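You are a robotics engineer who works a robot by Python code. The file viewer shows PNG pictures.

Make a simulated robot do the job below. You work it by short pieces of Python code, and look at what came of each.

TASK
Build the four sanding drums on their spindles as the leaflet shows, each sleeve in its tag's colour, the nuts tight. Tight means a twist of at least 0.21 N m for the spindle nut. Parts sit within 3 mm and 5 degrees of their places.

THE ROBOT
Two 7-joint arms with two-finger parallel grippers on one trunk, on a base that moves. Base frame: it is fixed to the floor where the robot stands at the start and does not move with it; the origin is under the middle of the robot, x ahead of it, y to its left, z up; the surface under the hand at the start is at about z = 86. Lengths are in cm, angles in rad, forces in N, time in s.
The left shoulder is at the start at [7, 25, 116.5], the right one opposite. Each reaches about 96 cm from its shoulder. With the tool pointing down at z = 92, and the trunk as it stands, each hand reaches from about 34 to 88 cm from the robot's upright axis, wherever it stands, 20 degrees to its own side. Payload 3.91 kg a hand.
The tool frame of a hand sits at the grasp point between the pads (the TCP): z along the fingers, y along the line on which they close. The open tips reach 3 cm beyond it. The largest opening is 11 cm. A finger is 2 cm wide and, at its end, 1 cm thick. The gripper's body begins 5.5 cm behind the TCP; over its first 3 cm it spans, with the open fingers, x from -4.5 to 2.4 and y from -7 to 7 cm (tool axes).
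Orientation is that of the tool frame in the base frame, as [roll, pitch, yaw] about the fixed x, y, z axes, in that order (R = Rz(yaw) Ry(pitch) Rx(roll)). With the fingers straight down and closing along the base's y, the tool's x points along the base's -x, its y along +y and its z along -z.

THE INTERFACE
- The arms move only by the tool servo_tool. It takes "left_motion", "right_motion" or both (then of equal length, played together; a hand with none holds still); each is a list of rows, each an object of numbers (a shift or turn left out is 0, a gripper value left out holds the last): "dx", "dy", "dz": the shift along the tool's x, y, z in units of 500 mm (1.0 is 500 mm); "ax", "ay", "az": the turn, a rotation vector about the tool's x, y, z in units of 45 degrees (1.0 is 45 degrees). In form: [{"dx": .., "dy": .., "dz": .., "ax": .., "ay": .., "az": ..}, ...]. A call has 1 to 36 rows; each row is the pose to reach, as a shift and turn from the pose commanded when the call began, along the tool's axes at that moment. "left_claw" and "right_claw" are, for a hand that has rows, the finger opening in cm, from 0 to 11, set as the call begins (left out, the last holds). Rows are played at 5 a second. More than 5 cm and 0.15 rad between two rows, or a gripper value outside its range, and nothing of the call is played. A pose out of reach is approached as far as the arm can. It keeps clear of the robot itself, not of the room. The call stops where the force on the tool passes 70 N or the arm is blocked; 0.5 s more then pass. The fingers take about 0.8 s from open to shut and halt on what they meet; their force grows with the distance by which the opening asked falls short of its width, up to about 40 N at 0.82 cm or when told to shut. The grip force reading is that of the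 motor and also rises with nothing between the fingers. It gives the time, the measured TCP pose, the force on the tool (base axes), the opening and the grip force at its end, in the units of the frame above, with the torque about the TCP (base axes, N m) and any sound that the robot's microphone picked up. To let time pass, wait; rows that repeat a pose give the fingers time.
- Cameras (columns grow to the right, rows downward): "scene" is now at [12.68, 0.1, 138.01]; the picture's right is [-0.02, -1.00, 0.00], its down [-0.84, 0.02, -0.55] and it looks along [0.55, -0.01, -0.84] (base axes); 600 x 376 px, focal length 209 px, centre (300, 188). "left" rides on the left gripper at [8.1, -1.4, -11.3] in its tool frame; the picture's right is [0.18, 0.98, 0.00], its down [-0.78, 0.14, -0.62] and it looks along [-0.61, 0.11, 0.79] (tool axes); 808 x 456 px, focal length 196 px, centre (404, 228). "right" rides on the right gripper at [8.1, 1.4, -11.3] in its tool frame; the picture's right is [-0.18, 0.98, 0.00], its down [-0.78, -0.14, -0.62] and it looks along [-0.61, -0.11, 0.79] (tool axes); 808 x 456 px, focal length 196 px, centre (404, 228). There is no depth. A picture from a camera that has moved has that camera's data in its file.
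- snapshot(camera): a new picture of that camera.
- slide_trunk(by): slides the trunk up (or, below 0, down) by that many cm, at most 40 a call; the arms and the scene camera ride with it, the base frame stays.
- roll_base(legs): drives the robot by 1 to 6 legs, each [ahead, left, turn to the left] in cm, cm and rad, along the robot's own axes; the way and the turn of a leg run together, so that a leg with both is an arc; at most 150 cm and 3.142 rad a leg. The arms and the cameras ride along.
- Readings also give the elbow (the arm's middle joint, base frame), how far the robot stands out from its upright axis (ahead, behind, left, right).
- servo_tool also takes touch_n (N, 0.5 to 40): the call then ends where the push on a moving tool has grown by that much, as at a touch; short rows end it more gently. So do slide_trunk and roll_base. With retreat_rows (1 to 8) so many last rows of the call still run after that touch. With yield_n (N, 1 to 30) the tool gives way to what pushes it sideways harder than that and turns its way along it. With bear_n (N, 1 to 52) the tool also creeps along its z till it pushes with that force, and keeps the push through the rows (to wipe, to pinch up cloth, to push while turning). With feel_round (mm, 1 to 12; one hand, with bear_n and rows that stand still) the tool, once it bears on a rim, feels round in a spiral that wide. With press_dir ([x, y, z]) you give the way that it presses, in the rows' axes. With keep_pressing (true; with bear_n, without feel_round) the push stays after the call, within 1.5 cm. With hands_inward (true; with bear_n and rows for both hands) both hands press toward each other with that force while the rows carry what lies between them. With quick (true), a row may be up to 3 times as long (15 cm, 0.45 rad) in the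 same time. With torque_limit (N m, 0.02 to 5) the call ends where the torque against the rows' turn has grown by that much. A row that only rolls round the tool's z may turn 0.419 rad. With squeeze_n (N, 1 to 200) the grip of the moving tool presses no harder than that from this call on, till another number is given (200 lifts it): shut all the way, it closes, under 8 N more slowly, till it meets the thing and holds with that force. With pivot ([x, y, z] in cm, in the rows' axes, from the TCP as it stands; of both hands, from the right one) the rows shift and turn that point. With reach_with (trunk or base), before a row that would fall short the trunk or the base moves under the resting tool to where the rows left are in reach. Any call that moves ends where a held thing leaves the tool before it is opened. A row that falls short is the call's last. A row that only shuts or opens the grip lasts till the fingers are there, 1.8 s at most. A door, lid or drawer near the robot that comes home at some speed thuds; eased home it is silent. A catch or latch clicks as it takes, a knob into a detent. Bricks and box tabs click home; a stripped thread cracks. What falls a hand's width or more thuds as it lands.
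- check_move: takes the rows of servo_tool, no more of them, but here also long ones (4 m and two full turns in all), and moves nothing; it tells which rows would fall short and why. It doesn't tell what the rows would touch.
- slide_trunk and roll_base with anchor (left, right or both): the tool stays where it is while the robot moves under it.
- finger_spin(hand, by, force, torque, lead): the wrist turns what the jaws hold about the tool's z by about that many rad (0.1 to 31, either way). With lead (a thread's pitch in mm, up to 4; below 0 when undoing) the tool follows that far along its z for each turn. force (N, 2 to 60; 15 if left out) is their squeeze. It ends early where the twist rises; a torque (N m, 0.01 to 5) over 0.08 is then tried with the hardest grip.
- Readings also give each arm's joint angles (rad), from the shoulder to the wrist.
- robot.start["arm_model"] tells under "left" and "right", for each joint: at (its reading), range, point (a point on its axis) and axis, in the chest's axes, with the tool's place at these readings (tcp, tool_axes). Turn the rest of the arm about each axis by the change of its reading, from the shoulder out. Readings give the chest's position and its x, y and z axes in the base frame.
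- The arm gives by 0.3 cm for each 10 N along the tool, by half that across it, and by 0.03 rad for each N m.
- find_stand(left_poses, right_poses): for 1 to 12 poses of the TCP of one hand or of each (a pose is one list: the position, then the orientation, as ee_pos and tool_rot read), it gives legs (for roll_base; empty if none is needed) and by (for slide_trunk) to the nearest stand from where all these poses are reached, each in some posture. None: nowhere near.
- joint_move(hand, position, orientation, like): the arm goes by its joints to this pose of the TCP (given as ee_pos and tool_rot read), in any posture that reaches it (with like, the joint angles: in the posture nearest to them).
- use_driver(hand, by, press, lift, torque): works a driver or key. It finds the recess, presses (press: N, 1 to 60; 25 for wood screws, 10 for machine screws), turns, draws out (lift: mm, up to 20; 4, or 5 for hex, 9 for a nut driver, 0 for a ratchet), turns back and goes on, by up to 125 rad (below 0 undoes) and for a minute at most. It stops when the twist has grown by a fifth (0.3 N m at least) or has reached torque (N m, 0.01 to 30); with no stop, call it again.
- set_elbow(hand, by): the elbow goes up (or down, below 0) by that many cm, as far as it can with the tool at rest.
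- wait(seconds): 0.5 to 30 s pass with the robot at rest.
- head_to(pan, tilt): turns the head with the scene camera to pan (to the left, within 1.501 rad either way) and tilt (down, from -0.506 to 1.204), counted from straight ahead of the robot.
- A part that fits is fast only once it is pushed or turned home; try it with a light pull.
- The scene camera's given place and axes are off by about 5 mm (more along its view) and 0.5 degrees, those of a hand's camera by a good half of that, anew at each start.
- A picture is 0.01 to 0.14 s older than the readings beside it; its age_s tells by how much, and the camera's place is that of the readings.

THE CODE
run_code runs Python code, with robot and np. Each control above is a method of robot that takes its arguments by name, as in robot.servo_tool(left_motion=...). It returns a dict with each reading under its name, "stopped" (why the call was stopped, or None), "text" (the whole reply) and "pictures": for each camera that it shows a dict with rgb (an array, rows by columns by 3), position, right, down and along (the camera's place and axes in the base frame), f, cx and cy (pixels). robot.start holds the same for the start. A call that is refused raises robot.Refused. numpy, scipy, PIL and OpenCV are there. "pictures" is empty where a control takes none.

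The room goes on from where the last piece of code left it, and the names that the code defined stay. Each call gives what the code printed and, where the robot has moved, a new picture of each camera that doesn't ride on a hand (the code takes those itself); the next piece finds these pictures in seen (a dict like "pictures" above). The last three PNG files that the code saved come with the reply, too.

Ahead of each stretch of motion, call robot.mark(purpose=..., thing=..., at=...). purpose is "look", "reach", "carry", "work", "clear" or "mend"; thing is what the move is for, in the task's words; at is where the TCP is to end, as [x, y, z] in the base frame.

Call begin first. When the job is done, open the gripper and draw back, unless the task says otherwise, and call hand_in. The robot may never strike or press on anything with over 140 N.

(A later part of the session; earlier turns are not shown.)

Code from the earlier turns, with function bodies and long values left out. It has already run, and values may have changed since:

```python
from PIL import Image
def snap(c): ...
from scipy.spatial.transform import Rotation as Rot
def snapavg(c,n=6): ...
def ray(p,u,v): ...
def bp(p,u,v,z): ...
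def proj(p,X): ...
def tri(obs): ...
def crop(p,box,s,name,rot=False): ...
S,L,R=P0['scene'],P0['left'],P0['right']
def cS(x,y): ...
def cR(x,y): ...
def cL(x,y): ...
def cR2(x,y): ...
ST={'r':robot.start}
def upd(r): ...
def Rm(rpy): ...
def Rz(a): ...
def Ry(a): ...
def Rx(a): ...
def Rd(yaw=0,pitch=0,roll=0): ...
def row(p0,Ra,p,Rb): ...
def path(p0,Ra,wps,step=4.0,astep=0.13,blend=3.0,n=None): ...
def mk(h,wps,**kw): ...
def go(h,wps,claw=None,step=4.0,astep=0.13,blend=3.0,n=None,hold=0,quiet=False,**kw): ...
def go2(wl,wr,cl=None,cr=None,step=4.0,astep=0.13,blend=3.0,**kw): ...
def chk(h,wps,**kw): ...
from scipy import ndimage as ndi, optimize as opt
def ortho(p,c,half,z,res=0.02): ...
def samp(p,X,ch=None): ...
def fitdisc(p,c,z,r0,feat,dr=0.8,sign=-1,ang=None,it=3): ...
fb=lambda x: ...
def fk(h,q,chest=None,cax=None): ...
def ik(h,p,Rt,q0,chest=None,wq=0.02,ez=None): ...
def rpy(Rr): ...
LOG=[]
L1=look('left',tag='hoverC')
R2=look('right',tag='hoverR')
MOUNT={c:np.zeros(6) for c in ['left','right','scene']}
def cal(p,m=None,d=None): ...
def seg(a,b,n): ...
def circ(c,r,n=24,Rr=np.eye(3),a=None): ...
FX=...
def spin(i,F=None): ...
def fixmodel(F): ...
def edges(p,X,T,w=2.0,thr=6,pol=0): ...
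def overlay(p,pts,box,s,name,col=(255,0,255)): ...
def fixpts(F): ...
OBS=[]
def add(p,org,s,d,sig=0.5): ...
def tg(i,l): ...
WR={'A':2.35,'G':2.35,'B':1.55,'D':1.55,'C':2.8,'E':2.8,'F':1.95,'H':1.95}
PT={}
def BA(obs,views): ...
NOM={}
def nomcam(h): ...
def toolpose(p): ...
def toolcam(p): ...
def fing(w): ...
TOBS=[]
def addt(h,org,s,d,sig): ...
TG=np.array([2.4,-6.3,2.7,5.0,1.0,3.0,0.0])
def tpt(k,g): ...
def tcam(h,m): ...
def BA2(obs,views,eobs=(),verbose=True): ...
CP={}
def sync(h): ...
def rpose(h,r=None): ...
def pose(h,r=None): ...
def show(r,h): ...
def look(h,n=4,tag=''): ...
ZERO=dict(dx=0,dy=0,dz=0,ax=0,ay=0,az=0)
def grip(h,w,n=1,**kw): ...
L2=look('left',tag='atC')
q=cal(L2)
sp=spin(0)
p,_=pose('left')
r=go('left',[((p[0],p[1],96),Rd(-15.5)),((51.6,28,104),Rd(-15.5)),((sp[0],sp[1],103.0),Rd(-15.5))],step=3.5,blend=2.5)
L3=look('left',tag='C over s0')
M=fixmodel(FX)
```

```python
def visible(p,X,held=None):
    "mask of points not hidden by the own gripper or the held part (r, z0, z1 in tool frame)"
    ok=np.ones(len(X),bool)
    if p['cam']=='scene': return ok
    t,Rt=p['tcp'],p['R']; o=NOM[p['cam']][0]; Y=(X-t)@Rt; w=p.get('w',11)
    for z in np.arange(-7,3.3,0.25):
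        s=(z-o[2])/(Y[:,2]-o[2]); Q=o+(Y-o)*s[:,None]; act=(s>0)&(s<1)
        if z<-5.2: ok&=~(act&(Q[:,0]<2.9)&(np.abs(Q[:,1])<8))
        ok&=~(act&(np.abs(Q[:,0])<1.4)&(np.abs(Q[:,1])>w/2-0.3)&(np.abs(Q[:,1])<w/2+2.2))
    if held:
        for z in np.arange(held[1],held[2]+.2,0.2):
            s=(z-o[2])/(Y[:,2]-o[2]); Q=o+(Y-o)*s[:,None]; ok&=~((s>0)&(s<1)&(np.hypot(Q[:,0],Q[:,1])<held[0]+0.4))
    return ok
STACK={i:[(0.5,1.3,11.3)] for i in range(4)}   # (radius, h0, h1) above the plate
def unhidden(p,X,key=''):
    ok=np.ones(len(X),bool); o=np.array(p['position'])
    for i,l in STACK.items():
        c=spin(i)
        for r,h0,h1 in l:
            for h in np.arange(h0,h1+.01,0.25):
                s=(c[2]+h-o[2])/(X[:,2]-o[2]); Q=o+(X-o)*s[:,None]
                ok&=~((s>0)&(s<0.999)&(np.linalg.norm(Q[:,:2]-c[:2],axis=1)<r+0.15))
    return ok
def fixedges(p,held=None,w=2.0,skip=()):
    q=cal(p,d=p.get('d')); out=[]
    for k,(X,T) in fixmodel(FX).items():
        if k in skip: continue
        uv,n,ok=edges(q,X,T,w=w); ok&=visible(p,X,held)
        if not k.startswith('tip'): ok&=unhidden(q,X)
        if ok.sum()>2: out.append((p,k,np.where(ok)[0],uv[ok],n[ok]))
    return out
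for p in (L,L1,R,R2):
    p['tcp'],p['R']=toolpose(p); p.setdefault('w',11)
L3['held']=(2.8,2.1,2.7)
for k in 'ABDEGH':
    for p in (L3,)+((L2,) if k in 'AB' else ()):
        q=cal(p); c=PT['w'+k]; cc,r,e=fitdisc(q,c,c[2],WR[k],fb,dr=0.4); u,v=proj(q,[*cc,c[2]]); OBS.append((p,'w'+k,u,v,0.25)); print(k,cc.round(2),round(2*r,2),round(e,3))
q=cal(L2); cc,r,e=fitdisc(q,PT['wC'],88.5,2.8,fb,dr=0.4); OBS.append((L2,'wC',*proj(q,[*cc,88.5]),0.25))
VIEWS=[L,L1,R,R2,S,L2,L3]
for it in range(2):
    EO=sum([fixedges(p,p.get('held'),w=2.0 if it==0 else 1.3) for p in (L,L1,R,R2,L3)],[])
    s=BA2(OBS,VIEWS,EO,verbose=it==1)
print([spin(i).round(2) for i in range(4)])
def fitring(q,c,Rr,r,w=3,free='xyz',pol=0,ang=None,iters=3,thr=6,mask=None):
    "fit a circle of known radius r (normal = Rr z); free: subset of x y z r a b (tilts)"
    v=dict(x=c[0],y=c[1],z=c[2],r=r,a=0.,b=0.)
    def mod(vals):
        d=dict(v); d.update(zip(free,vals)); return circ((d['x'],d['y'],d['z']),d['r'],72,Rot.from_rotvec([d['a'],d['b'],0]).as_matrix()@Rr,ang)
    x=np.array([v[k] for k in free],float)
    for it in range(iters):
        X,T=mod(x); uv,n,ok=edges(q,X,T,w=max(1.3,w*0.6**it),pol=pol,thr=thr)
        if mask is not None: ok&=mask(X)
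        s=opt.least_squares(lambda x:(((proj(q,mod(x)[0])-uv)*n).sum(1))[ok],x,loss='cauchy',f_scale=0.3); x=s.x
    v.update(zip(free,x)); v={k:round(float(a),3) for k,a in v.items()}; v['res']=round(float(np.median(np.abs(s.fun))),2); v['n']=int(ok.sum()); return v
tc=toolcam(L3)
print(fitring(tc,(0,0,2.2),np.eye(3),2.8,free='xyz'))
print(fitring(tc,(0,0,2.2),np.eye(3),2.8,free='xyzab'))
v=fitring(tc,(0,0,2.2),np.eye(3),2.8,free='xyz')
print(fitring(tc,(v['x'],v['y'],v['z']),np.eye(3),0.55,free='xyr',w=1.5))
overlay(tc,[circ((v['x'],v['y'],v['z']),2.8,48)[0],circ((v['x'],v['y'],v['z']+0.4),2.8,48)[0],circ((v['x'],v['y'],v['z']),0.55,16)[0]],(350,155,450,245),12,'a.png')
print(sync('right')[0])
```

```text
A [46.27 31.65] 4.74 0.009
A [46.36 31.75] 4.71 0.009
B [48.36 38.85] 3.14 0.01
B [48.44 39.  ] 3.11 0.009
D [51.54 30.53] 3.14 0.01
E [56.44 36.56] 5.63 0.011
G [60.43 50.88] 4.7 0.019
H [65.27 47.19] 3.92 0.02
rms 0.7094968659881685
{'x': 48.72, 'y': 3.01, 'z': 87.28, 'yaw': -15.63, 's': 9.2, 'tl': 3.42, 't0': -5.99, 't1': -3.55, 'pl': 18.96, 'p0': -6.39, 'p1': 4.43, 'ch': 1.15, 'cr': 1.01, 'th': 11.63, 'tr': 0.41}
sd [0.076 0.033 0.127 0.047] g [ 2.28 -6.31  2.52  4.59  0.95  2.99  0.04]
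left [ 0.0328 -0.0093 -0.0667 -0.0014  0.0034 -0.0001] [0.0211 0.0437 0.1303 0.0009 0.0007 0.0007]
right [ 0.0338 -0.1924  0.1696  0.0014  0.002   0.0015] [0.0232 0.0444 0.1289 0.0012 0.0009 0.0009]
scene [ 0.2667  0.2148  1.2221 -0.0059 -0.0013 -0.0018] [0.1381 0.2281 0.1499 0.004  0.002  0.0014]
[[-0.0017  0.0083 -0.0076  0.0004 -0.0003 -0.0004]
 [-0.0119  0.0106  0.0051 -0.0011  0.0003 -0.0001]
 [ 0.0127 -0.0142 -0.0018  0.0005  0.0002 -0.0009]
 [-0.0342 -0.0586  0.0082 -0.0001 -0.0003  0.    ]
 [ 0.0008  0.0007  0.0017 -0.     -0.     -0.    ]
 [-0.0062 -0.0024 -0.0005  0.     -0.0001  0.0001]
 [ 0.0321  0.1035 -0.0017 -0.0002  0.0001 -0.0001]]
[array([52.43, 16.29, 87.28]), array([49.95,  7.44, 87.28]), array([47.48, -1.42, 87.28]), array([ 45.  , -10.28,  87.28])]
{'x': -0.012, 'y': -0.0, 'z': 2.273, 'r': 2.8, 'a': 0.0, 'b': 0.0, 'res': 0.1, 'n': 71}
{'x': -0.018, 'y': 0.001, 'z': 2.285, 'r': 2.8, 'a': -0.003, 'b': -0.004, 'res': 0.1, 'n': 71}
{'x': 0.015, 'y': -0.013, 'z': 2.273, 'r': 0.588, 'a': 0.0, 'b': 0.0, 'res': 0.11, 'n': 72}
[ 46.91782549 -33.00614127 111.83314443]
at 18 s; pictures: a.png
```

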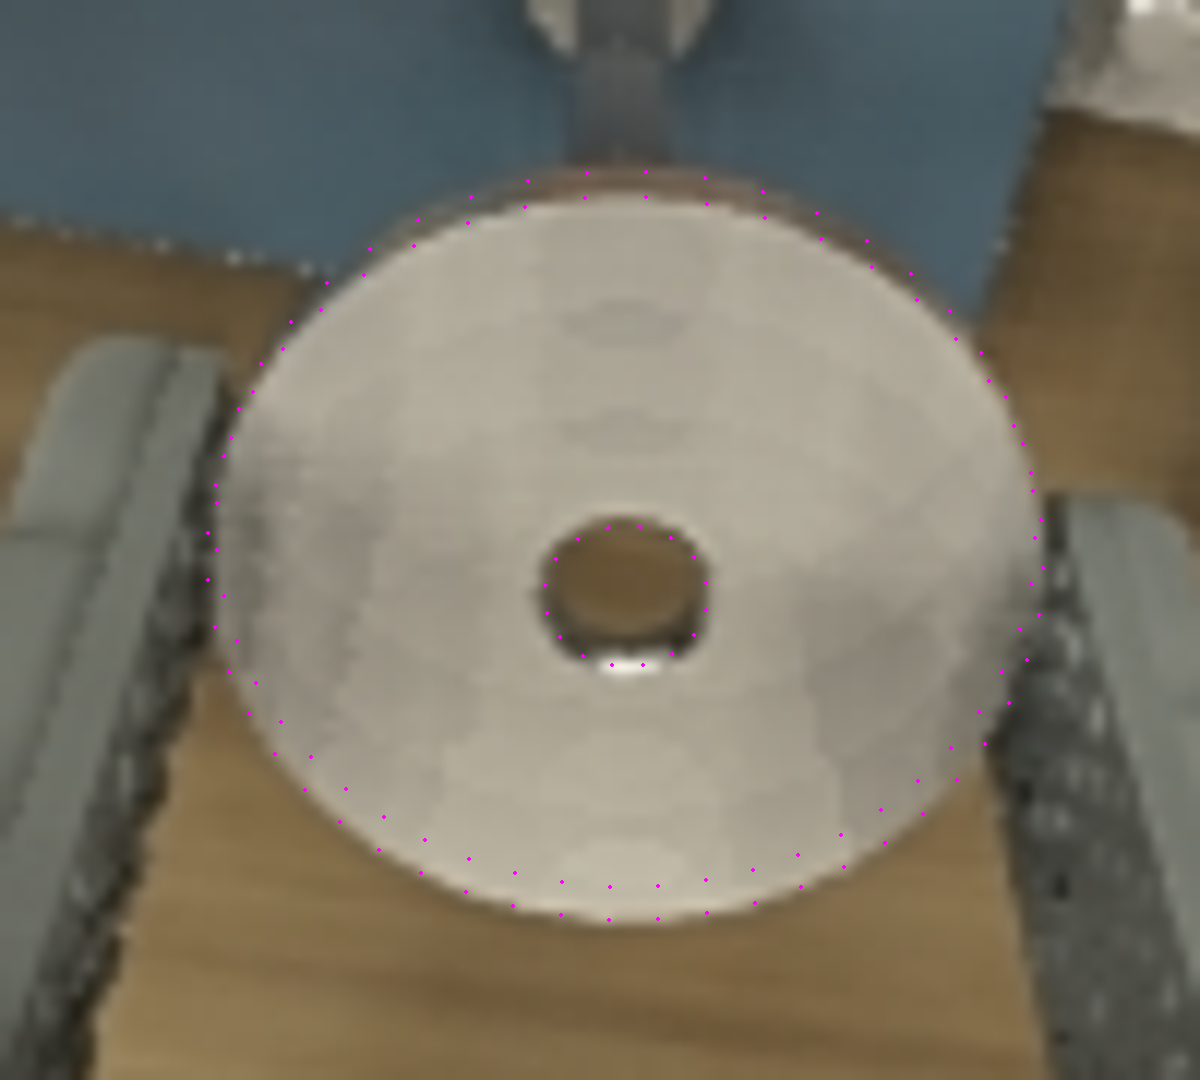

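```python
import inspect
DS=np.array([.08,.08,.08,.0015,.0015,.0015])
def BA2(obs,views,eobs=(),verbose=True):
    fk_=list(FX); pk=list(PT); cams=['left','right','scene']; F0=np.array([FX[k] for k in fk_])
    x0=np.r_[F0,np.concatenate([MOUNT[c] for c in cams]),TG,np.concatenate([PT[k] for k in pk]),np.concatenate([p.get('d',np.zeros(6)) for p in views])]
    def un(x):
        F=dict(zip(fk_,x)); i=len(fk_); Mo={c:x[i+6*j:i+6*j+6] for j,c in enumerate(cams)}; i+=18; g=x[i:i+7]; i+=7
        Pt={k:x[i+3*j:i+3*j+3] for j,k in enumerate(pk)}; i+=3*len(pk); return F,Mo,g,Pt,x[i:].reshape(-1,6)
    def f(x):
        F,Mo,g,Pt,D=un(x); A={**fixpts(F),**Pt}; Q={id(p):cal(p,Mo[p['cam']],D[j]) for j,p in enumerate(views)}
        e=[(proj(Q[id(p)],A[k])-[u,v])/s for p,k,u,v,s in obs]
        if eobs:
            M=fixmodel(F)
            e+=[((proj(Q[id(p)],M[k][0][ix])-uv)*n).sum(1)/0.5 for p,k,ix,uv,n in eobs]
        TC={h:tcam(h,Mo[h]) for h in ('left','right')}
        e+=[(proj(TC[h],tpt(k,g))-[u,v])/s for h,k,u,v,s in TOBS]
        e.append((g[4:]-[1,3,0])/[0.1,0.05,0.05]); e.append((x[:len(fk_)]-F0)/1.0)
        e+=[Mo[c]/np.array([.2,.2,.2,.004,.004,.004])/(2.5 if c=='scene' else 1) for c in cams]
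        e.append((D/DS).ravel())
        return np.concatenate(e)
    s=opt.least_squares(f,x0,loss='soft_l1',x_scale='jac',max_nfev=15); F,Mo,g,Pt,D=un(s.x)
    sd=np.sqrt(np.diag(np.linalg.inv(s.jac.T@s.jac)))
    FX.update({k:float(v) for k,v in F.items()}); PT.update(Pt); MOUNT.update(Mo); TG[:]=g
    for p,d in zip(views,D): p['d']=d
    if verbose:
        print('rms',np.sqrt(np.mean(s.fun**2))); print({k:round(float(v),2) for k,v in F.items()}); print('sd',sd[:4].round(3),'g',g.round(2))
        for j,c in enumerate(cams): print(c,Mo[c].round(4),sd[len(fk_)+6*j:len(fk_)+6*j+6].round(4))
        print(D.round(4))
    return s
EO=sum([fixedges(p,p.get('held'),w=1.3) for p in (L,L1,R,R2,L3)],[])
s=BA2(OBS,VIEWS,EO)
def truetool(p):
    q=cal(p,d=p.get('d')); tc=toolcam(p)
    C=np.array([q['right'],q['down'],q['along']]).T; Cn=np.array([tc['right'],tc['down'],tc['along']]).T
    Rt=C@Cn.T; return q['position']-Rt@tc['position'],Rt
def locate(p,held=None,skip=(),extra=None):
    p['held']=held; p['d']=np.zeros(6); M=fixmodel(FX)
    for w in (2.5,1.5,1.3):
        eo=fixedges(p,held,w,skip)
        def f(d):
            q=cal(p,d=d); return np.concatenate([((proj(q,M[k][0][ix])-uv)*n).sum(1)/0.4 for _,k,ix,uv,n in eo]+[d/DS])
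        s=opt.least_squares(f,p['d'],loss='soft_l1',x_scale=DS); p['d']=s.x
    t,Rt=truetool(p)
    print('locate n',len(s.fun),'med',np.median(np.abs(s.fun)).round(2)*0.4,'d',p['d'].round(4),'tcp',t.round(2),'z',Rt[:,2].round(4))
    return t,Rt
print(truetool(L3)[0]); t,Rt=locate(L3,(2.8,2.1,2.8))
print([spin(i).round(2) for i in range(4)])
v=fitring(toolcam(L3),(0,0,2.2),np.eye(3),2.8,free='xyz'); print(v)
hole=t+Rt@np.array([v['x'],v['y'],v['z']+0.5]); print(hole, spin(0)+[0,0,FX['th']]-hole)
```

```text
rms 0.6715432403349781
{'x': 48.69, 'y': 3.01, 'z': 87.29, 'yaw': -15.66, 's': 9.2, 'tl': 3.42, 't0': -5.99, 't1': -3.55, 'pl': 18.96, 'p0': -6.39, 'p1': 4.43, 'ch': 1.15, 'cr': 1.01, 'th': 11.63, 'tr': 0.41}
sd [0.093 0.058 0.145 0.065] g [ 2.29 -6.32  2.52  4.6   0.95  2.99  0.05]
left [ 0.0357 -0.0124 -0.0948 -0.0012  0.0032  0.0006] [0.0247 0.0442 0.141  0.0013 0.0011 0.0009]
right [ 0.0377 -0.2053  0.1453  0.0002  0.0019  0.0027] [0.027  0.0448 0.1397 0.0015 0.0013 0.001 ]
scene [ 0.243   0.2221  1.1806 -0.0059 -0.0011 -0.0012] [0.1639 0.2402 0.1839 0.0042 0.0024 0.002 ]
[[-0.0028  0.039   0.0086  0.0006 -0.0003 -0.0007]
 [-0.0181  0.005   0.0085 -0.002   0.0005 -0.0005]
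 [ 0.0255 -0.0299 -0.0149  0.0013 -0.     -0.0019]
 [-0.0766 -0.1373 -0.0161 -0.0001  0.0001  0.0002]
 [ 0.0056  0.0052  0.0119 -0.0001 -0.     -0.    ]
 [-0.013   0.0114  0.0115 -0.0001 -0.      0.0001]
 [ 0.0359  0.0983 -0.0013 -0.0005  0.0001 -0.0003]]
[ 52.79283947  16.2869603  102.9380856 ]
locate n 296 med 0.17600000000000002 d [ 0.0479  0.0838  0.0043 -0.0008 -0.0003 -0.0006] tcp [ 52.79  16.29 102.93] z [-0.0032  0.0063 -1.    ]
[array([52.41, 16.3 , 87.29]), array([49.93,  7.44, 87.29]), array([47.45, -1.41, 87.29]), array([ 44.96, -10.27,  87.29])]
{'x': 0.01, 'y': -0.003, 'z': 2.257, 'r': 2.8, 'a': 0.0, 'b': 0.0, 'res': 0.1, 'n': 71}
[ 52.76966205  16.31080579 100.17051977] [-0.35682512 -0.01289768 -1.24313745]
at 18 s; pictures: none, as the robot has not moved
```

```python
CMD={}
def blendpose(h,t,Rt,g,gr=None):
    gr=g if gr is None else gr
    p,Q=CMD[h]; CMD[h]=(p+g*(t-p),Q@Rot.from_rotvec(gr*Rot.from_matrix(Q.T@Rt).as_rotvec()).as_matrix())
def pose(h,r=None):
    if r is not None: return rpose(h,r)
    return CMD[h][0].copy(),CMD[h][1].copy()
def after(h,r,target):
    t,Rt=sync(h)
    if r['stopped'] or target is None: CMD[h]=(t,target[1] if target is not None else CMD[h][1]); blendpose(h,t,Rt,1,0.3)
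    else:
        CMD[h]=(np.array(target[0],float),target[1]); dv=t-CMD[h][0]
        if np.linalg.norm(dv)>0.5: print('  !! off by',dv.round(2))
        blendpose(h,t,Rt,0.25,0.2)
def show(r,h):
    for k in ([h] if isinstance(h,str) else h):
        p,Rr=CP[k]
        print(k,'t',r['time'],'cam',p.round(2),'z',Rr[:2,2].round(3),'read',r[k+'_ee_pos'],'F',r[k+'_contact_force'],'T',r[k+'_torque'],'w',r[k+'_grip_width'],'gf',r[k+'_gripper_force'],'stop',r['stopped'])
    ex=[l for l in r['text'].split('\n') if not l.startswith(('left_','right_','time','trunk','robot x','stands','chest','head','left joints allow','right joints allow'))]
    if ex: print('   ',ex)
def play(h,poses,claw=None,free=False,**kw):
    p0,Ra=pose(h); a={h+'_motion':[row(p0,Ra,p,Rb) for p,Rb in poses]}
    if claw is not None: a[h+'_claw']=claw
    r=upd(robot.servo_tool(**a,**kw)); after(h,r,None if (free or 'bear_n' in kw) else poses[-1]); show(r,h); return r
def go(h,wps,claw=None,step=4.0,astep=0.13,blend=3.0,n=None,hold=0,**kw):
    p0,Ra=pose(h); ps=path(p0,Ra,wps,step=step,astep=astep,blend=blend,n=n); ps+=[ps[-1]]*hold
    return play(h,ps,claw,**kw)
def go2(wl,wr,cl=None,cr=None,step=4.0,astep=0.13,blend=3.0,**kw):
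    n=max(len(mk('left',wl,step=step,astep=astep)),len(mk('right',wr,step=step,astep=astep)))
    a={'left_motion':mk('left',wl,step=step,astep=astep,blend=blend,n=n),'right_motion':mk('right',wr,step=step,astep=astep,blend=blend,n=n)}
    if cl is not None: a['left_claw']=cl
    if cr is not None: a['right_claw']=cr
    r=upd(robot.servo_tool(**a,**kw)); after('left',r,wl[-1]); after('right',r,wr[-1]); show(r,['left','right']); return r
def grip(h,w,n=1,**kw): return play(h,[pose(h)]*n,w,**kw)
CMD['left']=(t,Rt); CMD['right']=sync('right')
YAW=FX['yaw']; RD=Rd(YAW)
def slide_on(h,xy,zs,Rr,touch=4):
    return play(h,[(np.array([xy[0],xy[1],z]),Rr) for z in zs],touch_n=touch)
tgt=spin(0)-RD@np.array([v['x'],v['y'],0])
r=slide_on('left',tgt,[102.55,102.2,101.9,101.6,101.2,100.7]+list(np.arange(100.2,93.9,-0.5)),RD)
L4=look('left',tag='C on s0'); crop(L4,(250,60,520,290),5,'a.png')
```

```text
left t 20.3 cam [52.35 16.24 99.74] z [-0.002 -0.001] read [52.3, 16.34, 99.64] F [1.7, 0.9, 0.1] T [0.04, -0.04, -0.02] w 5.47 gf 26.9 stop stopped in row 10 (left hand): the force on the tool changed by as much as was asked; the commanded pose now lies on the row's line, as far along as the tool got
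    ["stopped in row 10 (left hand): the force on the tool changed by as much as was asked; the commanded pose now lies on the row's line, as far along as the tool got"]
at 20 s; pictures: scene, a.png
```

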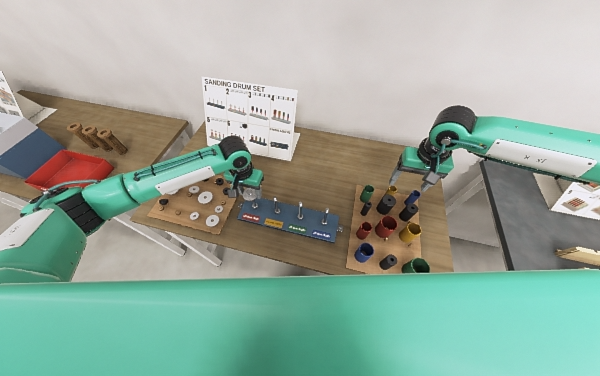

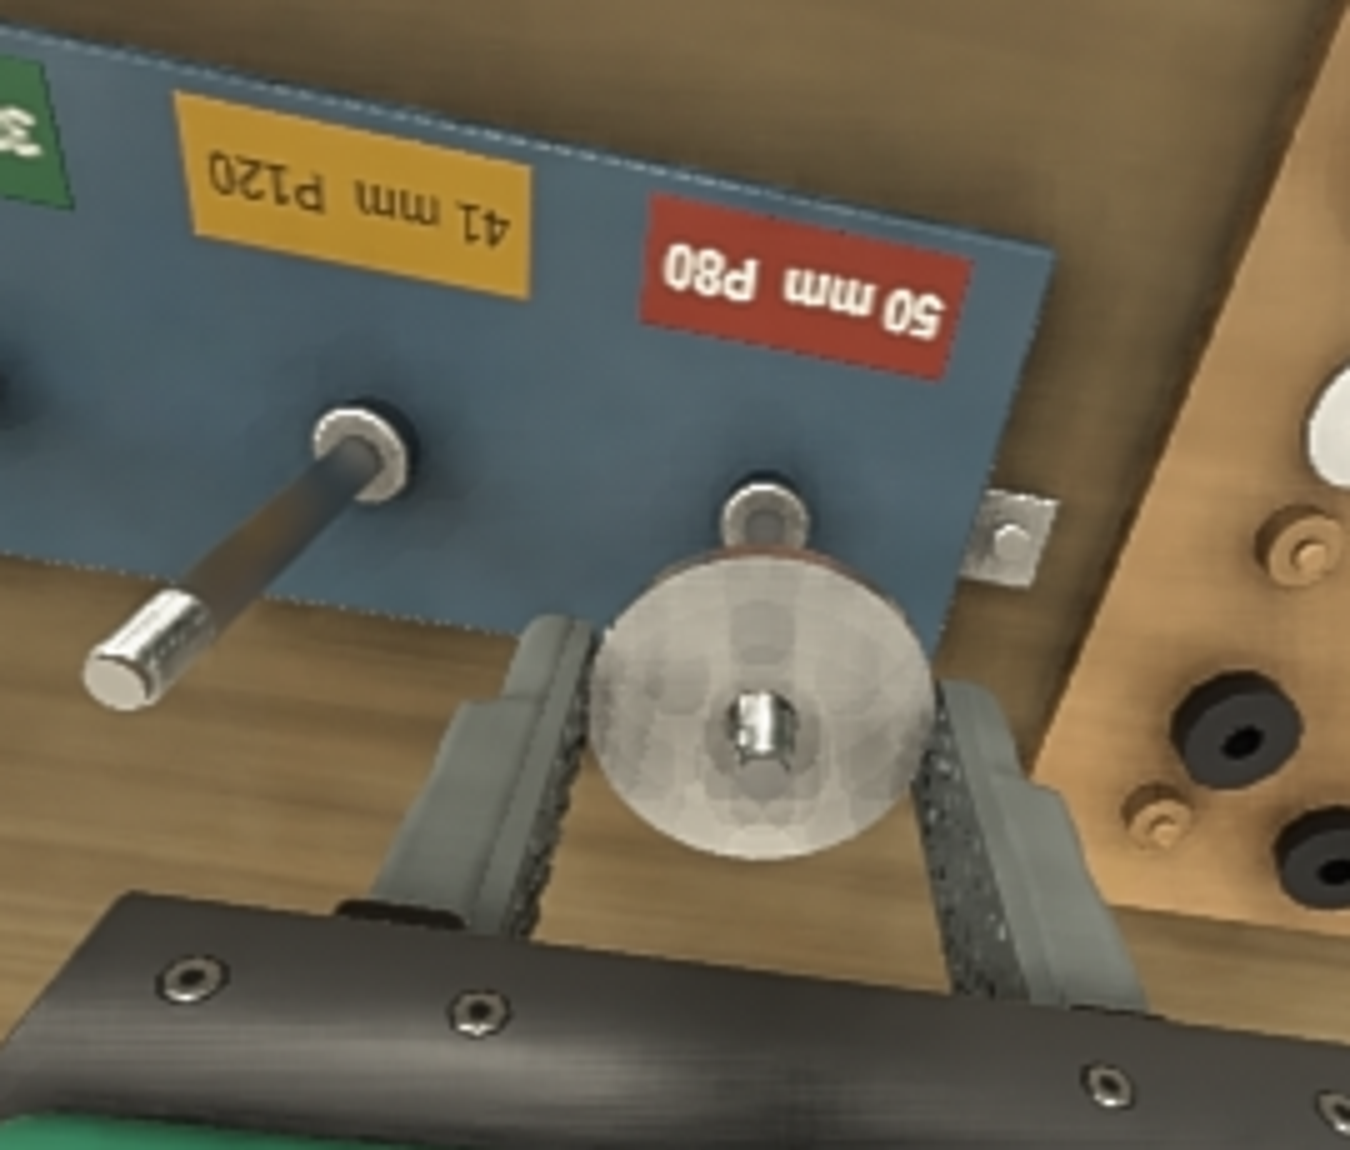

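```python
t,Rt=locate(L4,(2.8,2.1,2.8),skip=('tip0',))
v=fitring(toolcam(L4),(0,0,2.2),np.eye(3),2.8,free='xyzab'); print(v)
v=fitring(toolcam(L4),(0,0,2.2),np.eye(3),2.8,free='xyz'); print(v)
hole=t+Rt@np.array([v['x'],v['y'],v['z']+0.25]); print(hole, spin(0)-hole)
print(CMD['left'])
```

```text
locate n 269 med 0.136 d [ 0.0224 -0.0364  0.0632 -0.      0.0001  0.    ] tcp [52.36 16.26 99.67] z [-0.0023 -0.0008 -1.    ]
{'x': 0.006, 'y': -0.001, 'z': 2.262, 'r': 2.8, 'a': -0.002, 'b': -0.003, 'res': 0.1, 'n': 72}
{'x': 0.014, 'y': -0.003, 'z': 2.247, 'r': 2.8, 'a': 0.0, 'b': 0.0, 'res': 0.1, 'n': 72}
[52.3403988  16.26019099 97.17229107] [ 0.07243813  0.03771711 -9.87860048]
(array([52.34810956, 16.23881579, 99.74145996]), array([[-0.9626467 ,  0.27075972, -0.00070742],
       [ 0.27075995,  0.96264687, -0.00024718],
       [ 0.00061407, -0.00042948, -0.99999972]]))
at 20 s; pictures: none, as the robot has not moved
```

```python
CMD['left']=(t-[0.02,0.01,0],CMD['left'][1])
r=slide_on('left',tgt,[99.2,98.5,97.7,96.9,96.1,95.3,94.6,94.0],RD,touch=12)
if r['stopped'] is None:
    robot.mark(purpose='clear',thing='bottom washer 56 mm',at=[tgt[0],tgt[1],94])
    r=grip('left',6.6)
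L5=look('left',tag='C released'); crop(L5,(250,60,520,290),5,'a.png')
t,Rt=locate(L5,None,skip=('tip0','col0'))
print(fitring(cal(L5,d=L5['d']),spin(0)+[0,0,1.65],np.eye(3),2.8,free='xyz'),spin(0))
```

```text
left t 23.0 cam [52.34 16.25 94.07] z [-0.003 -0.   ] read [52.23, 16.32, 94.13] F [1.2, 0.7, -0.8] T [0.03, -0.01, -0.01] w 5.47 gf 27.0 stop None
left t 23.8 cam [52.21 16.25 94.07] z [ 0.003 -0.001] read [52.25, 16.24, 94.03] F [-0.4, 0.3, -0.4] T [-0.01, -0.02, 0.01] w 6.6 gf 0.0 stop None
locate n 205 med 0.196 d [0.0392 0.0585 0.0317 0.0004 0.002  0.0001] tcp [52.28 16.31 94.08] z [ 0.0031  0.0006 -1.    ]
{'x': 52.363, 'y': 16.291, 'z': 89.052, 'r': 2.8, 'a': 0.0, 'b': 0.0, 'res': 0.09, 'n': 68} [52.41283693 16.2979081  87.29369059]
at 24 s; pictures: scene, a.png
```

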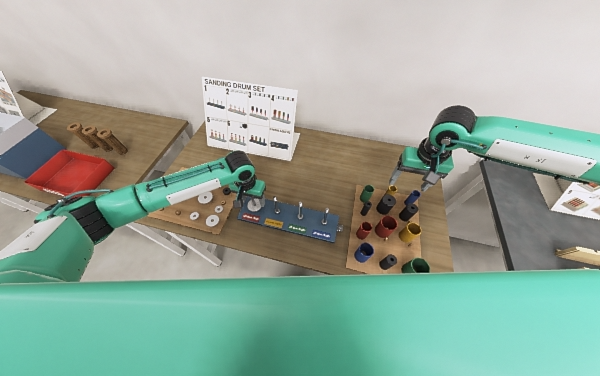

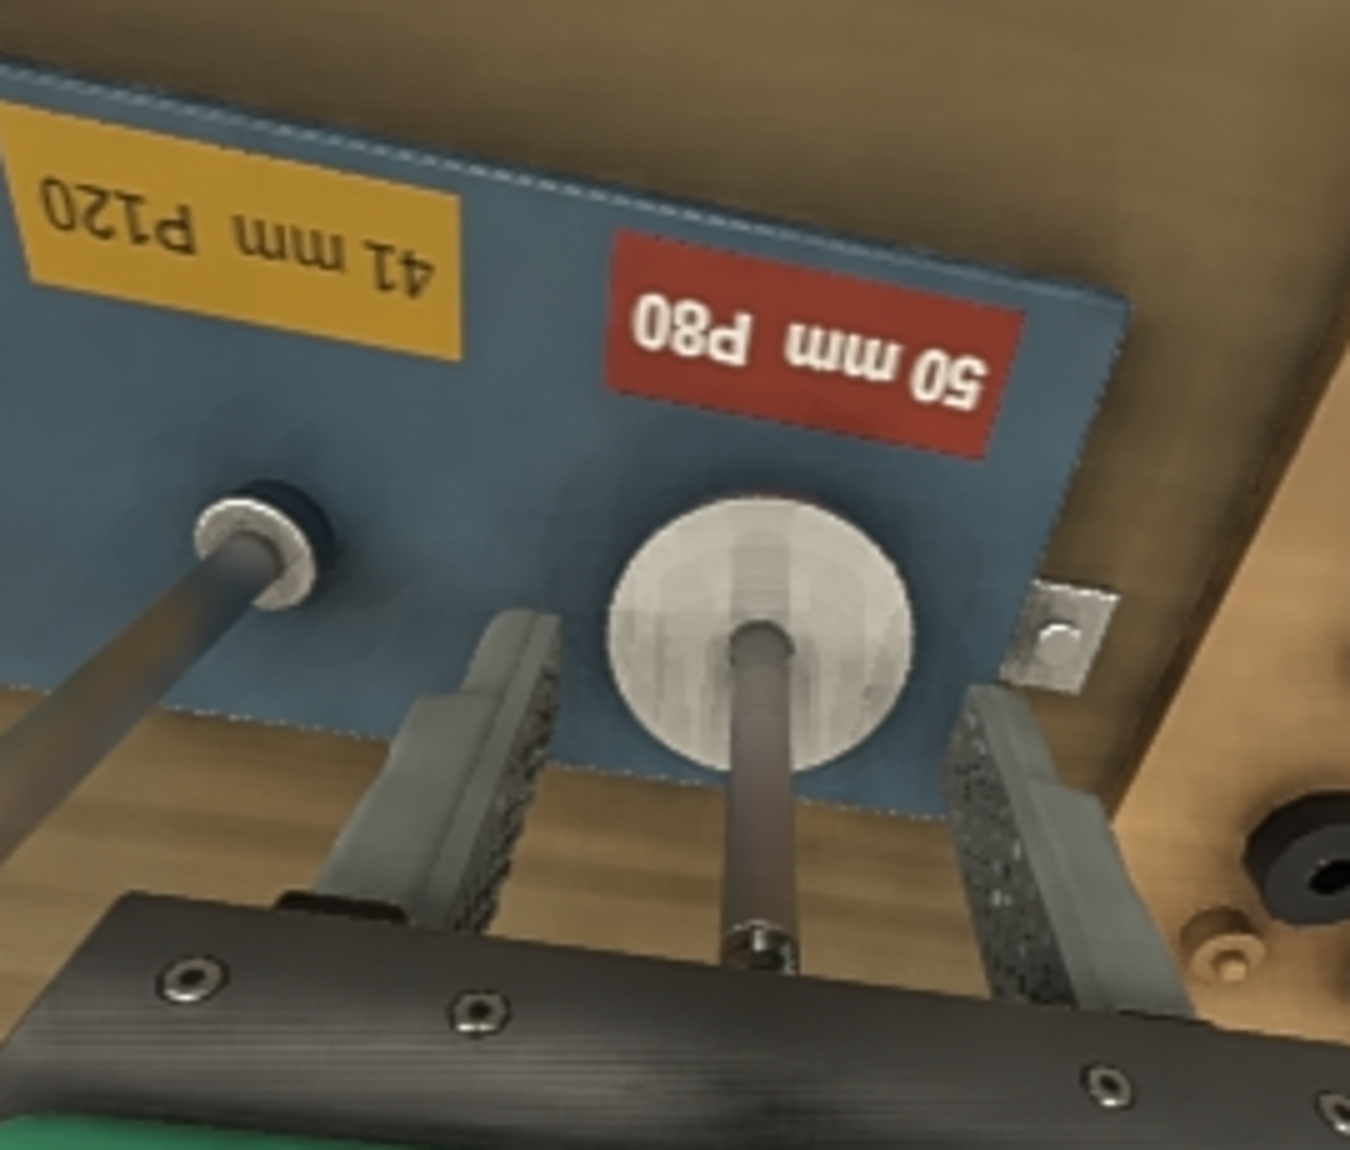

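```python
blendpose('left',t,Rt,0.3,0.2)
STACK[0].append((2.8,1.2,1.7))
SKIP={'col0'}
def fetch(h,name,c,ztcp,w,Rr,zsafe=103.5,zh=96,claw_first=None):
    p,Ra=pose(h); c=np.array(c[:2],float); d=c-p[:2]; u=d/np.linalg.norm(d)
    robot.mark(purpose='reach',thing=name,at=[c[0],c[1],ztcp])
    wps=[((p[0],p[1],zsafe+0.7),Ra),((*(c-u*min(5,np.linalg.norm(d)/3)),zsafe+0.7),Rr),((*c,max(zh+2,zsafe-4)),Rr),((*c,ztcp),Rr)]
    return go(h,wps,claw=w,step=3.2,blend=1.5)
def carry(h,name,i,zhover,zend,Rr,zlift,zsafe=104,off=np.zeros(3)):
    p,Ra=pose(h); sp=spin(i)-Rr@off; d=sp[:2]-p[:2]; u=d/np.linalg.norm(d)
    robot.mark(purpose='carry',thing=name,at=[sp[0],sp[1],zend])
    wps=[((p[0],p[1],zlift),Ra),((*(p[:2]+u*4),zsafe),Rr),((*(sp[:2]-u*2.5),zsafe),Rr),((sp[0],sp[1],zhover),Rr)]
    return go(h,wps,step=3.2,blend=1.5)
def aim(h,i,rad,z0=2.25,th=0.5,tag=''):
    p=look(h,tag=tag); t,Rt=locate(p,(rad,z0-0.1,z0+th),skip=SKIP|{f'tip{i}'})
    tc=toolcam(p); v=fitring(tc,(0,0,z0),np.eye(3),rad,free='xyz',w=4); v2=fitring(tc,(v['x'],v['y'],v['z']),np.eye(3),rad,free='xyzab',w=2)
    print(v,'tilt',v2['a'],v2['b'])
    off=np.array([v['x'],v['y'],v['z']+th]); hole=t+Rt@off; e=spin(i)+[0,0,FX['th']]-hole; print('spindle - hole',e.round(3))
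    CMD[h]=(t,CMD[h][1]); blendpose(h,t,Rt,1,0.3)
    overlay(tc,[circ((v['x'],v['y'],v['z']),rad,36)[0]],(250,60,520,290),4,'a.png')
    return off,e
r=fetch('left','bottom washer 47 mm',PT['wA'],90.72,6.0,RD)
p=look('left',tag='atA'); v=fitring(toolcam(p),(0,0,2.25),np.eye(3),2.35,free='xyz',w=4); print(v)
assert abs(v['x'])<0.3 and abs(v['y'])<0.3 and 1.9<v['z']<2.5
r=grip('left',0)
r=carry('left','bottom washer 47 mm onto the yellow spindle',1,102.7,94,RD,96)
off,e=aim('left',1,2.35)
```

```text
left t 27.2 cam [46.17 31.64 90.69] z [ 0.002 -0.001] read [46.1, 31.77, 90.6] F [-0.6, -0.2, -1.0] T [-0.03, -0.02, -0.01] w 5.97 gf 0.1 stop None
{'x': -0.097, 'y': -0.02, 'z': 2.22, 'r': 2.35, 'a': 0.0, 'b': 0.0, 'res': 0.06, 'n': 72}
left t 28.0 cam [46.08 31.77 90.65] z [-0.002  0.001] read [46.09, 31.76, 90.65] F [-1.1, -0.1, -1.3] T [0.0, 0.01, 0.0] w 4.59 gf 27.1 stop None
left t 31.1 cam [ 49.87   7.35 102.66] z [-0.002  0.002] read [49.77, 7.42, 102.62] F [0.3, 0.2, 0.5] T [0.03, 0.01, -0.01] w 4.59 gf 26.3 stop None
locate n 261 med 0.16000000000000003 d [ 0.0759  0.05   -0.0434 -0.0001 -0.0005  0.0005] tcp [ 49.89   7.42 102.72] z [-0.0015  0.0017 -1.    ]
{'x': -0.118, 'y': -0.006, 'z': 2.257, 'r': 2.35, 'a': 0.0, 'b': 0.0, 'res': 0.06, 'n': 72} tilt -0.002 -0.002
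spindle - hole [-0.065  0.059 -1.037]
at 31 s; pictures: scene, a.png
```

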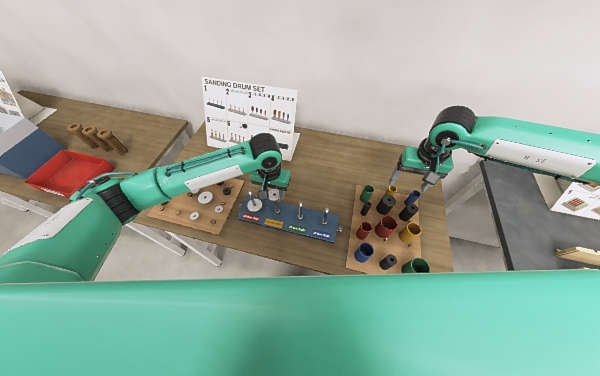

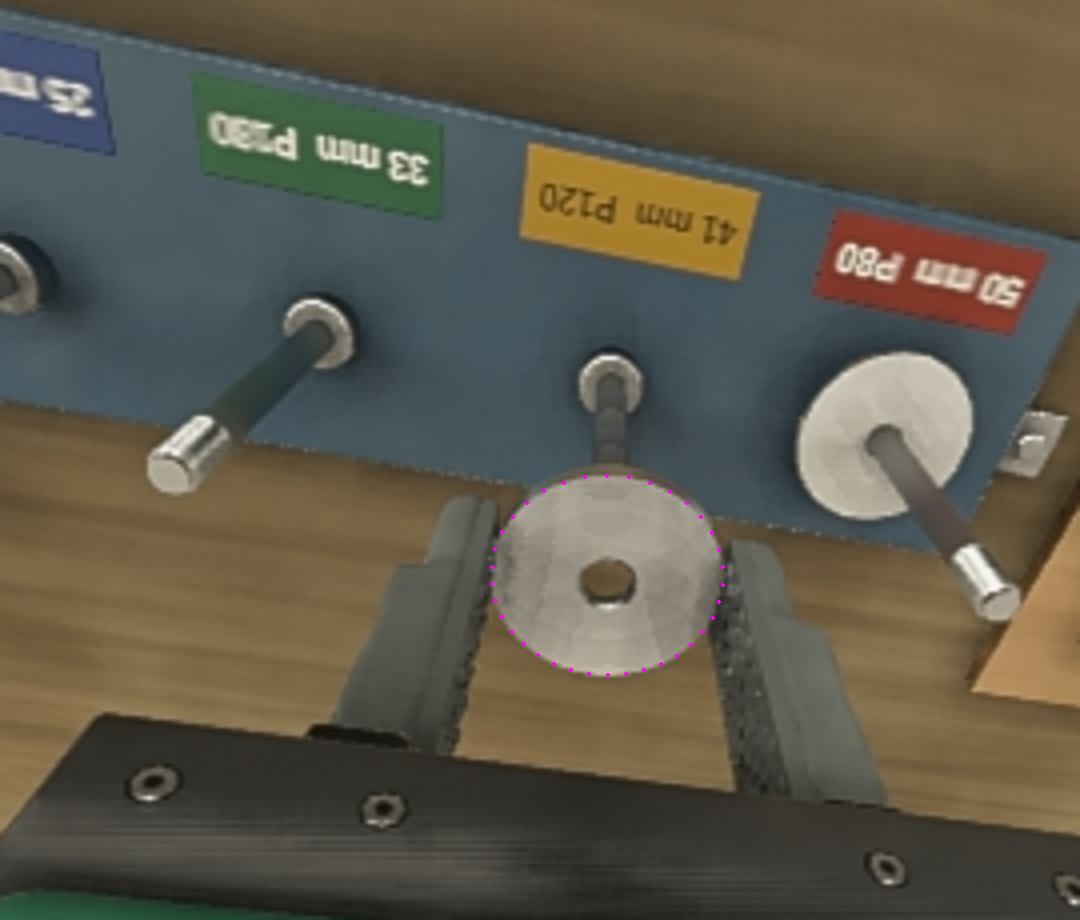

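```python
def put_low(h,i,off,name,wopen,rad):
    tgt=spin(i)-RD@off; z=pose(h)[0][2]
    zs=[z-0.3,z-0.6,z-0.9,z-1.2,z-1.6]+list(np.arange(z-2.1,94.2,-0.5))+[94.0]
    r=slide_on(h,tgt,zs,RD,touch=10)
    if r['stopped'] is None:
        robot.mark(purpose='clear',thing=name,at=[tgt[0],tgt[1],94])
        r=grip(h,wopen)
        p=look(h,tag='released'); STACK[i].append((rad,1.2,1.7)); SKIP.add(f'col{i}')
        t,Rt=locate(p,None,skip=SKIP|{f'tip{i}'}); blendpose(h,t,Rt,0.4,0.2)
        print('seated',fitring(cal(p,d=p['d']),spin(i)+[0,0,1.7],np.eye(3),rad,free='xyzab'),spin(i).round(2))
        crop(p,(250,60,520,290),4,'a.png'); return True
    p=look(h,tag='stopped'); crop(p,(250,60,520,290),4,'a.png'); return False
ok=put_low('left',1,off,'bottom washer 47 mm',5.7,2.35)
from PIL import ImageDraw
def gridimg(p,c,half,z,res):
    im=Image.fromarray(ortho(p,c,half,z,res)); d=ImageDraw.Draw(im)
    for k in range(int(c[0]-half)+1,int(c[0]+half)+1):
        if k%2==0: y=(c[0]+half-k)/res; d.line([0,y,im.width,y],fill=(0,255,255),width=1); d.text((2,y),str(k),fill=(255,255,255))
    for k in range(int(c[1]-half)+1,int(c[1]+half)+1):
        if k%2==0: x=(c[1]+half-k)/res; d.line([x,0,x,im.height],fill=(0,255,255),width=1); d.text((x+2,2),str(k),fill=(255,255,255))
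    return np.array(im)
Image.fromarray(gridimg(cal(L3,d=L3['d']),(59,41),16,88.0,0.025)).save('b.png')
```

```text
left t 35.4 cam [49.78  7.36 94.14] z [ 0.001 -0.008] read [49.81, 7.45, 94.16] F [-2.2, -0.1, 0.0] T [0.0, 0.06, 0.01] w 4.59 gf 27.2 stop None
left t 36.0 cam [49.82  7.35 94.14] z [-0.004 -0.007] read [49.96, 7.64, 94.16] F [0.0, 0.6, 0.9] T [0.0, 0.01, -0.01] w 5.71 gf 0.0 stop None
locate n 201 med 0.17600000000000002 d [0.2144 0.1026 0.1244 0.     0.0002 0.0002] tcp [50.    7.55 94.1 ] z [-0.0037 -0.0072 -1.    ]
seated {'x': 49.848, 'y': 7.456, 'z': 89.132, 'r': 2.35, 'a': -0.0, 'b': 0.008, 'res': 0.08, 'n': 67} [49.93  7.44 87.29]
at 36 s; pictures: scene, a.png, b.png
```

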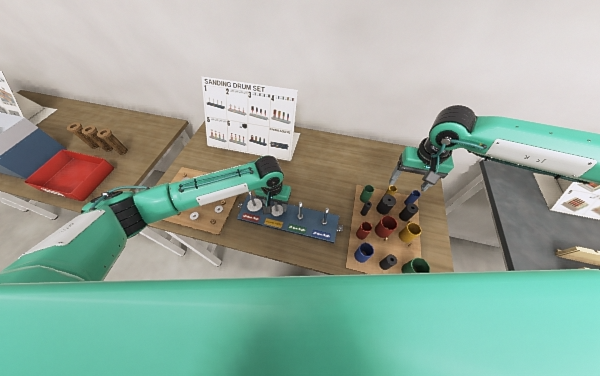

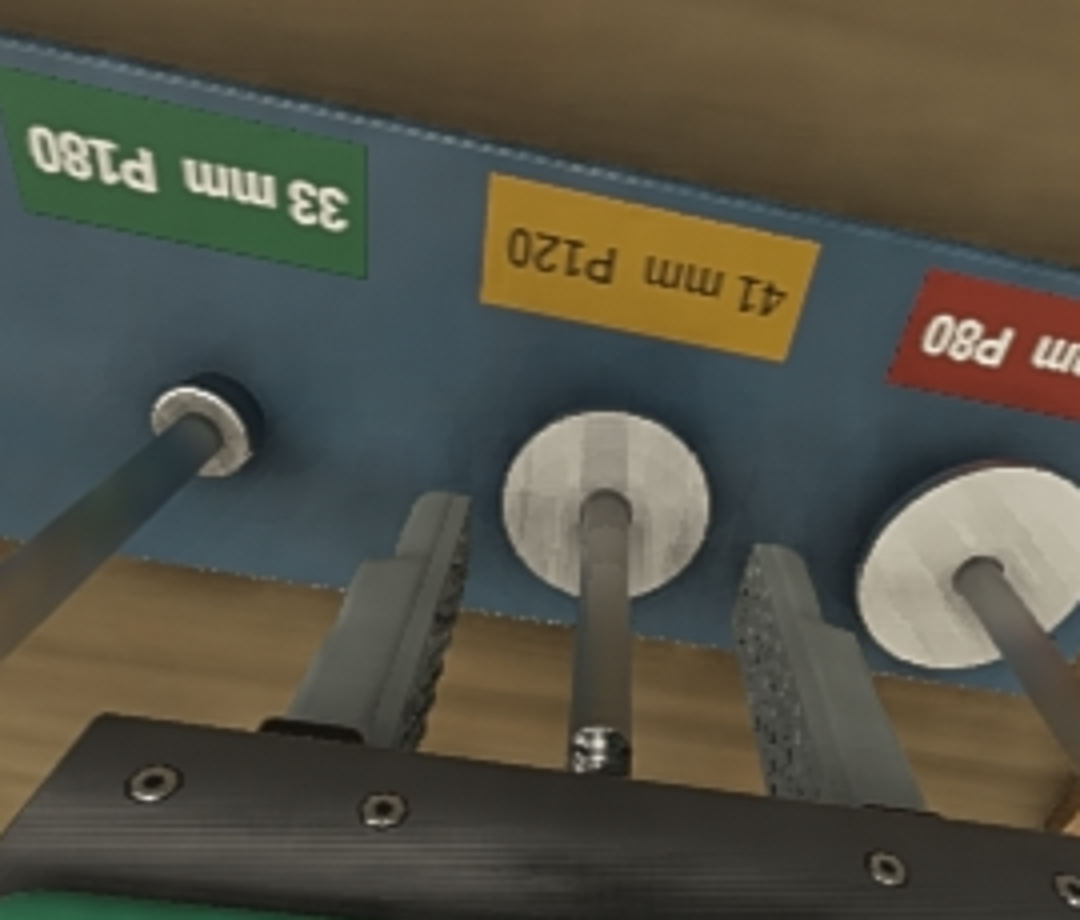

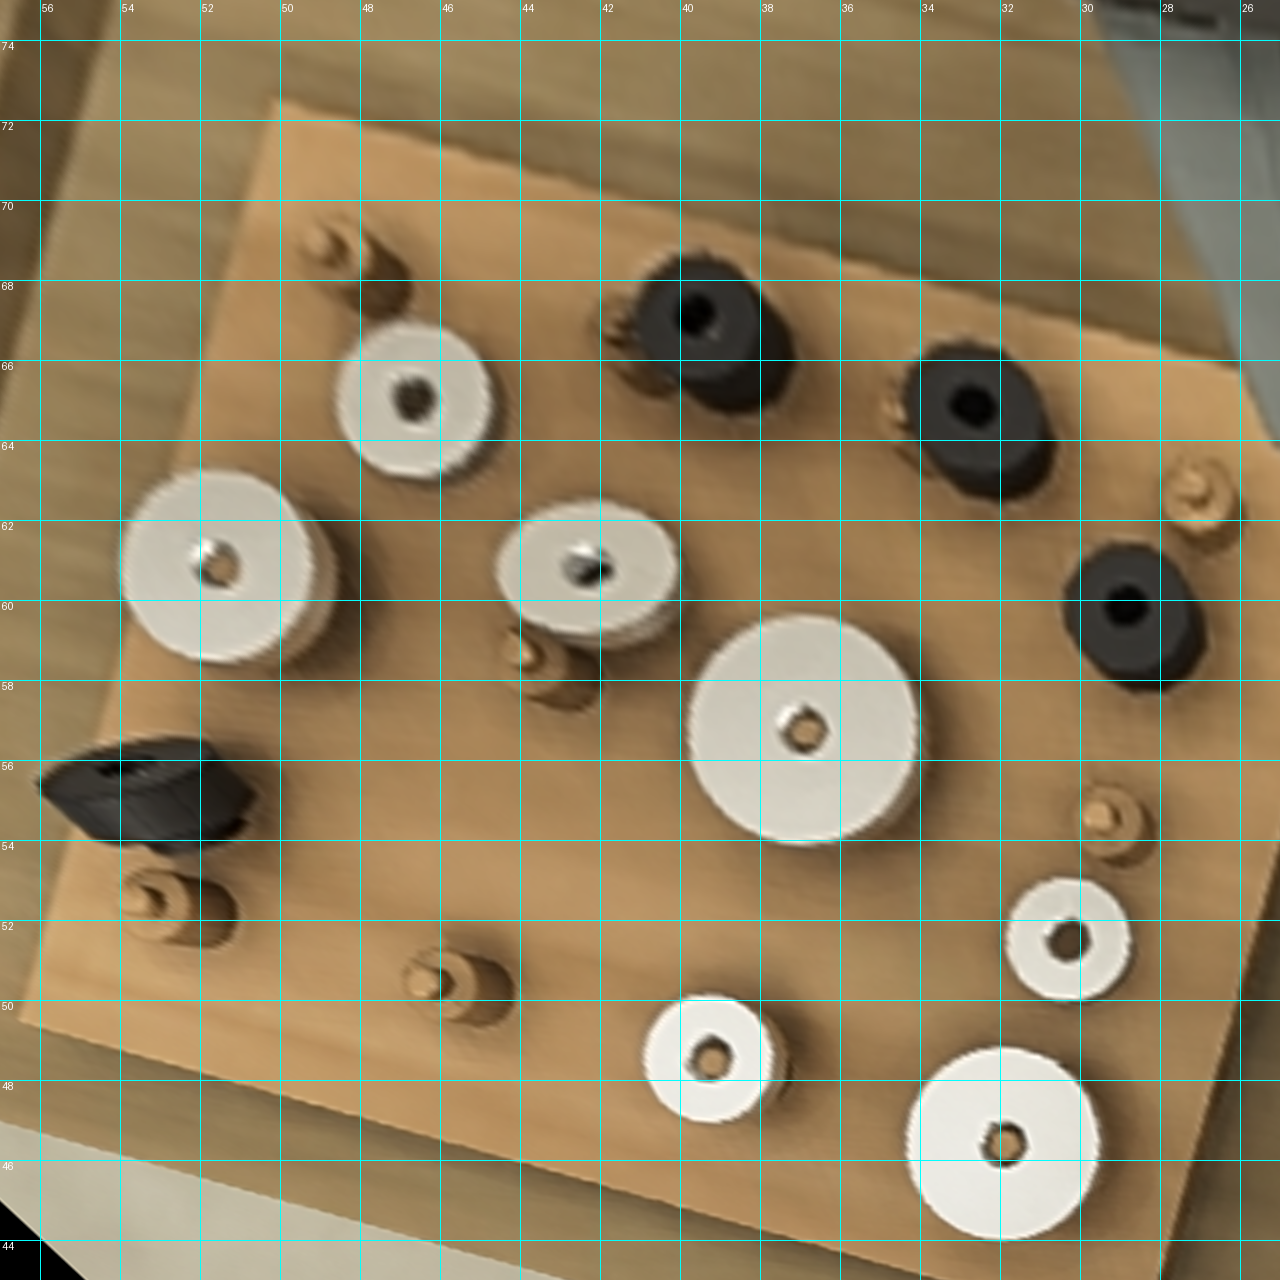

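```python
def sync(h):
    p=snap(h); p['cam']=h; t,Rt=toolpose(p); t2,R2_=rpose(h)
    CP[h]=((t+t2)/2,Rt@Rot.from_rotvec(0.3*Rot.from_matrix(Rt.T@R2_).as_rotvec()).as_matrix()); return CP[h]
r=fetch('left','bottom washer 39 mm',PT['wH'],90.1,5.0,Rd(0))
p=look('left',tag='atH'); v=fitring(toolcam(p),(0,0,2.6),np.eye(3),1.95,free='xyz',w=4); print(v)
crop(p,(290,120,520,290),5,'a.png')
```

```text
left t 40.9 cam [65.55 47.58 90.43] z [ 0.005 -0.005] read [65.49, 47.62, 90.45] F [-1.2, 1.7, 12.4] T [-0.36, 0.02, 0.01] w 4.97 gf 0.0 stop None
{'x': -0.169, 'y': 0.055, 'z': 2.993, 'r': 1.95, 'a': 0.0, 'b': 0.0, 'res': 0.3, 'n': 24}
at 41 s; pictures: scene, a.png
```

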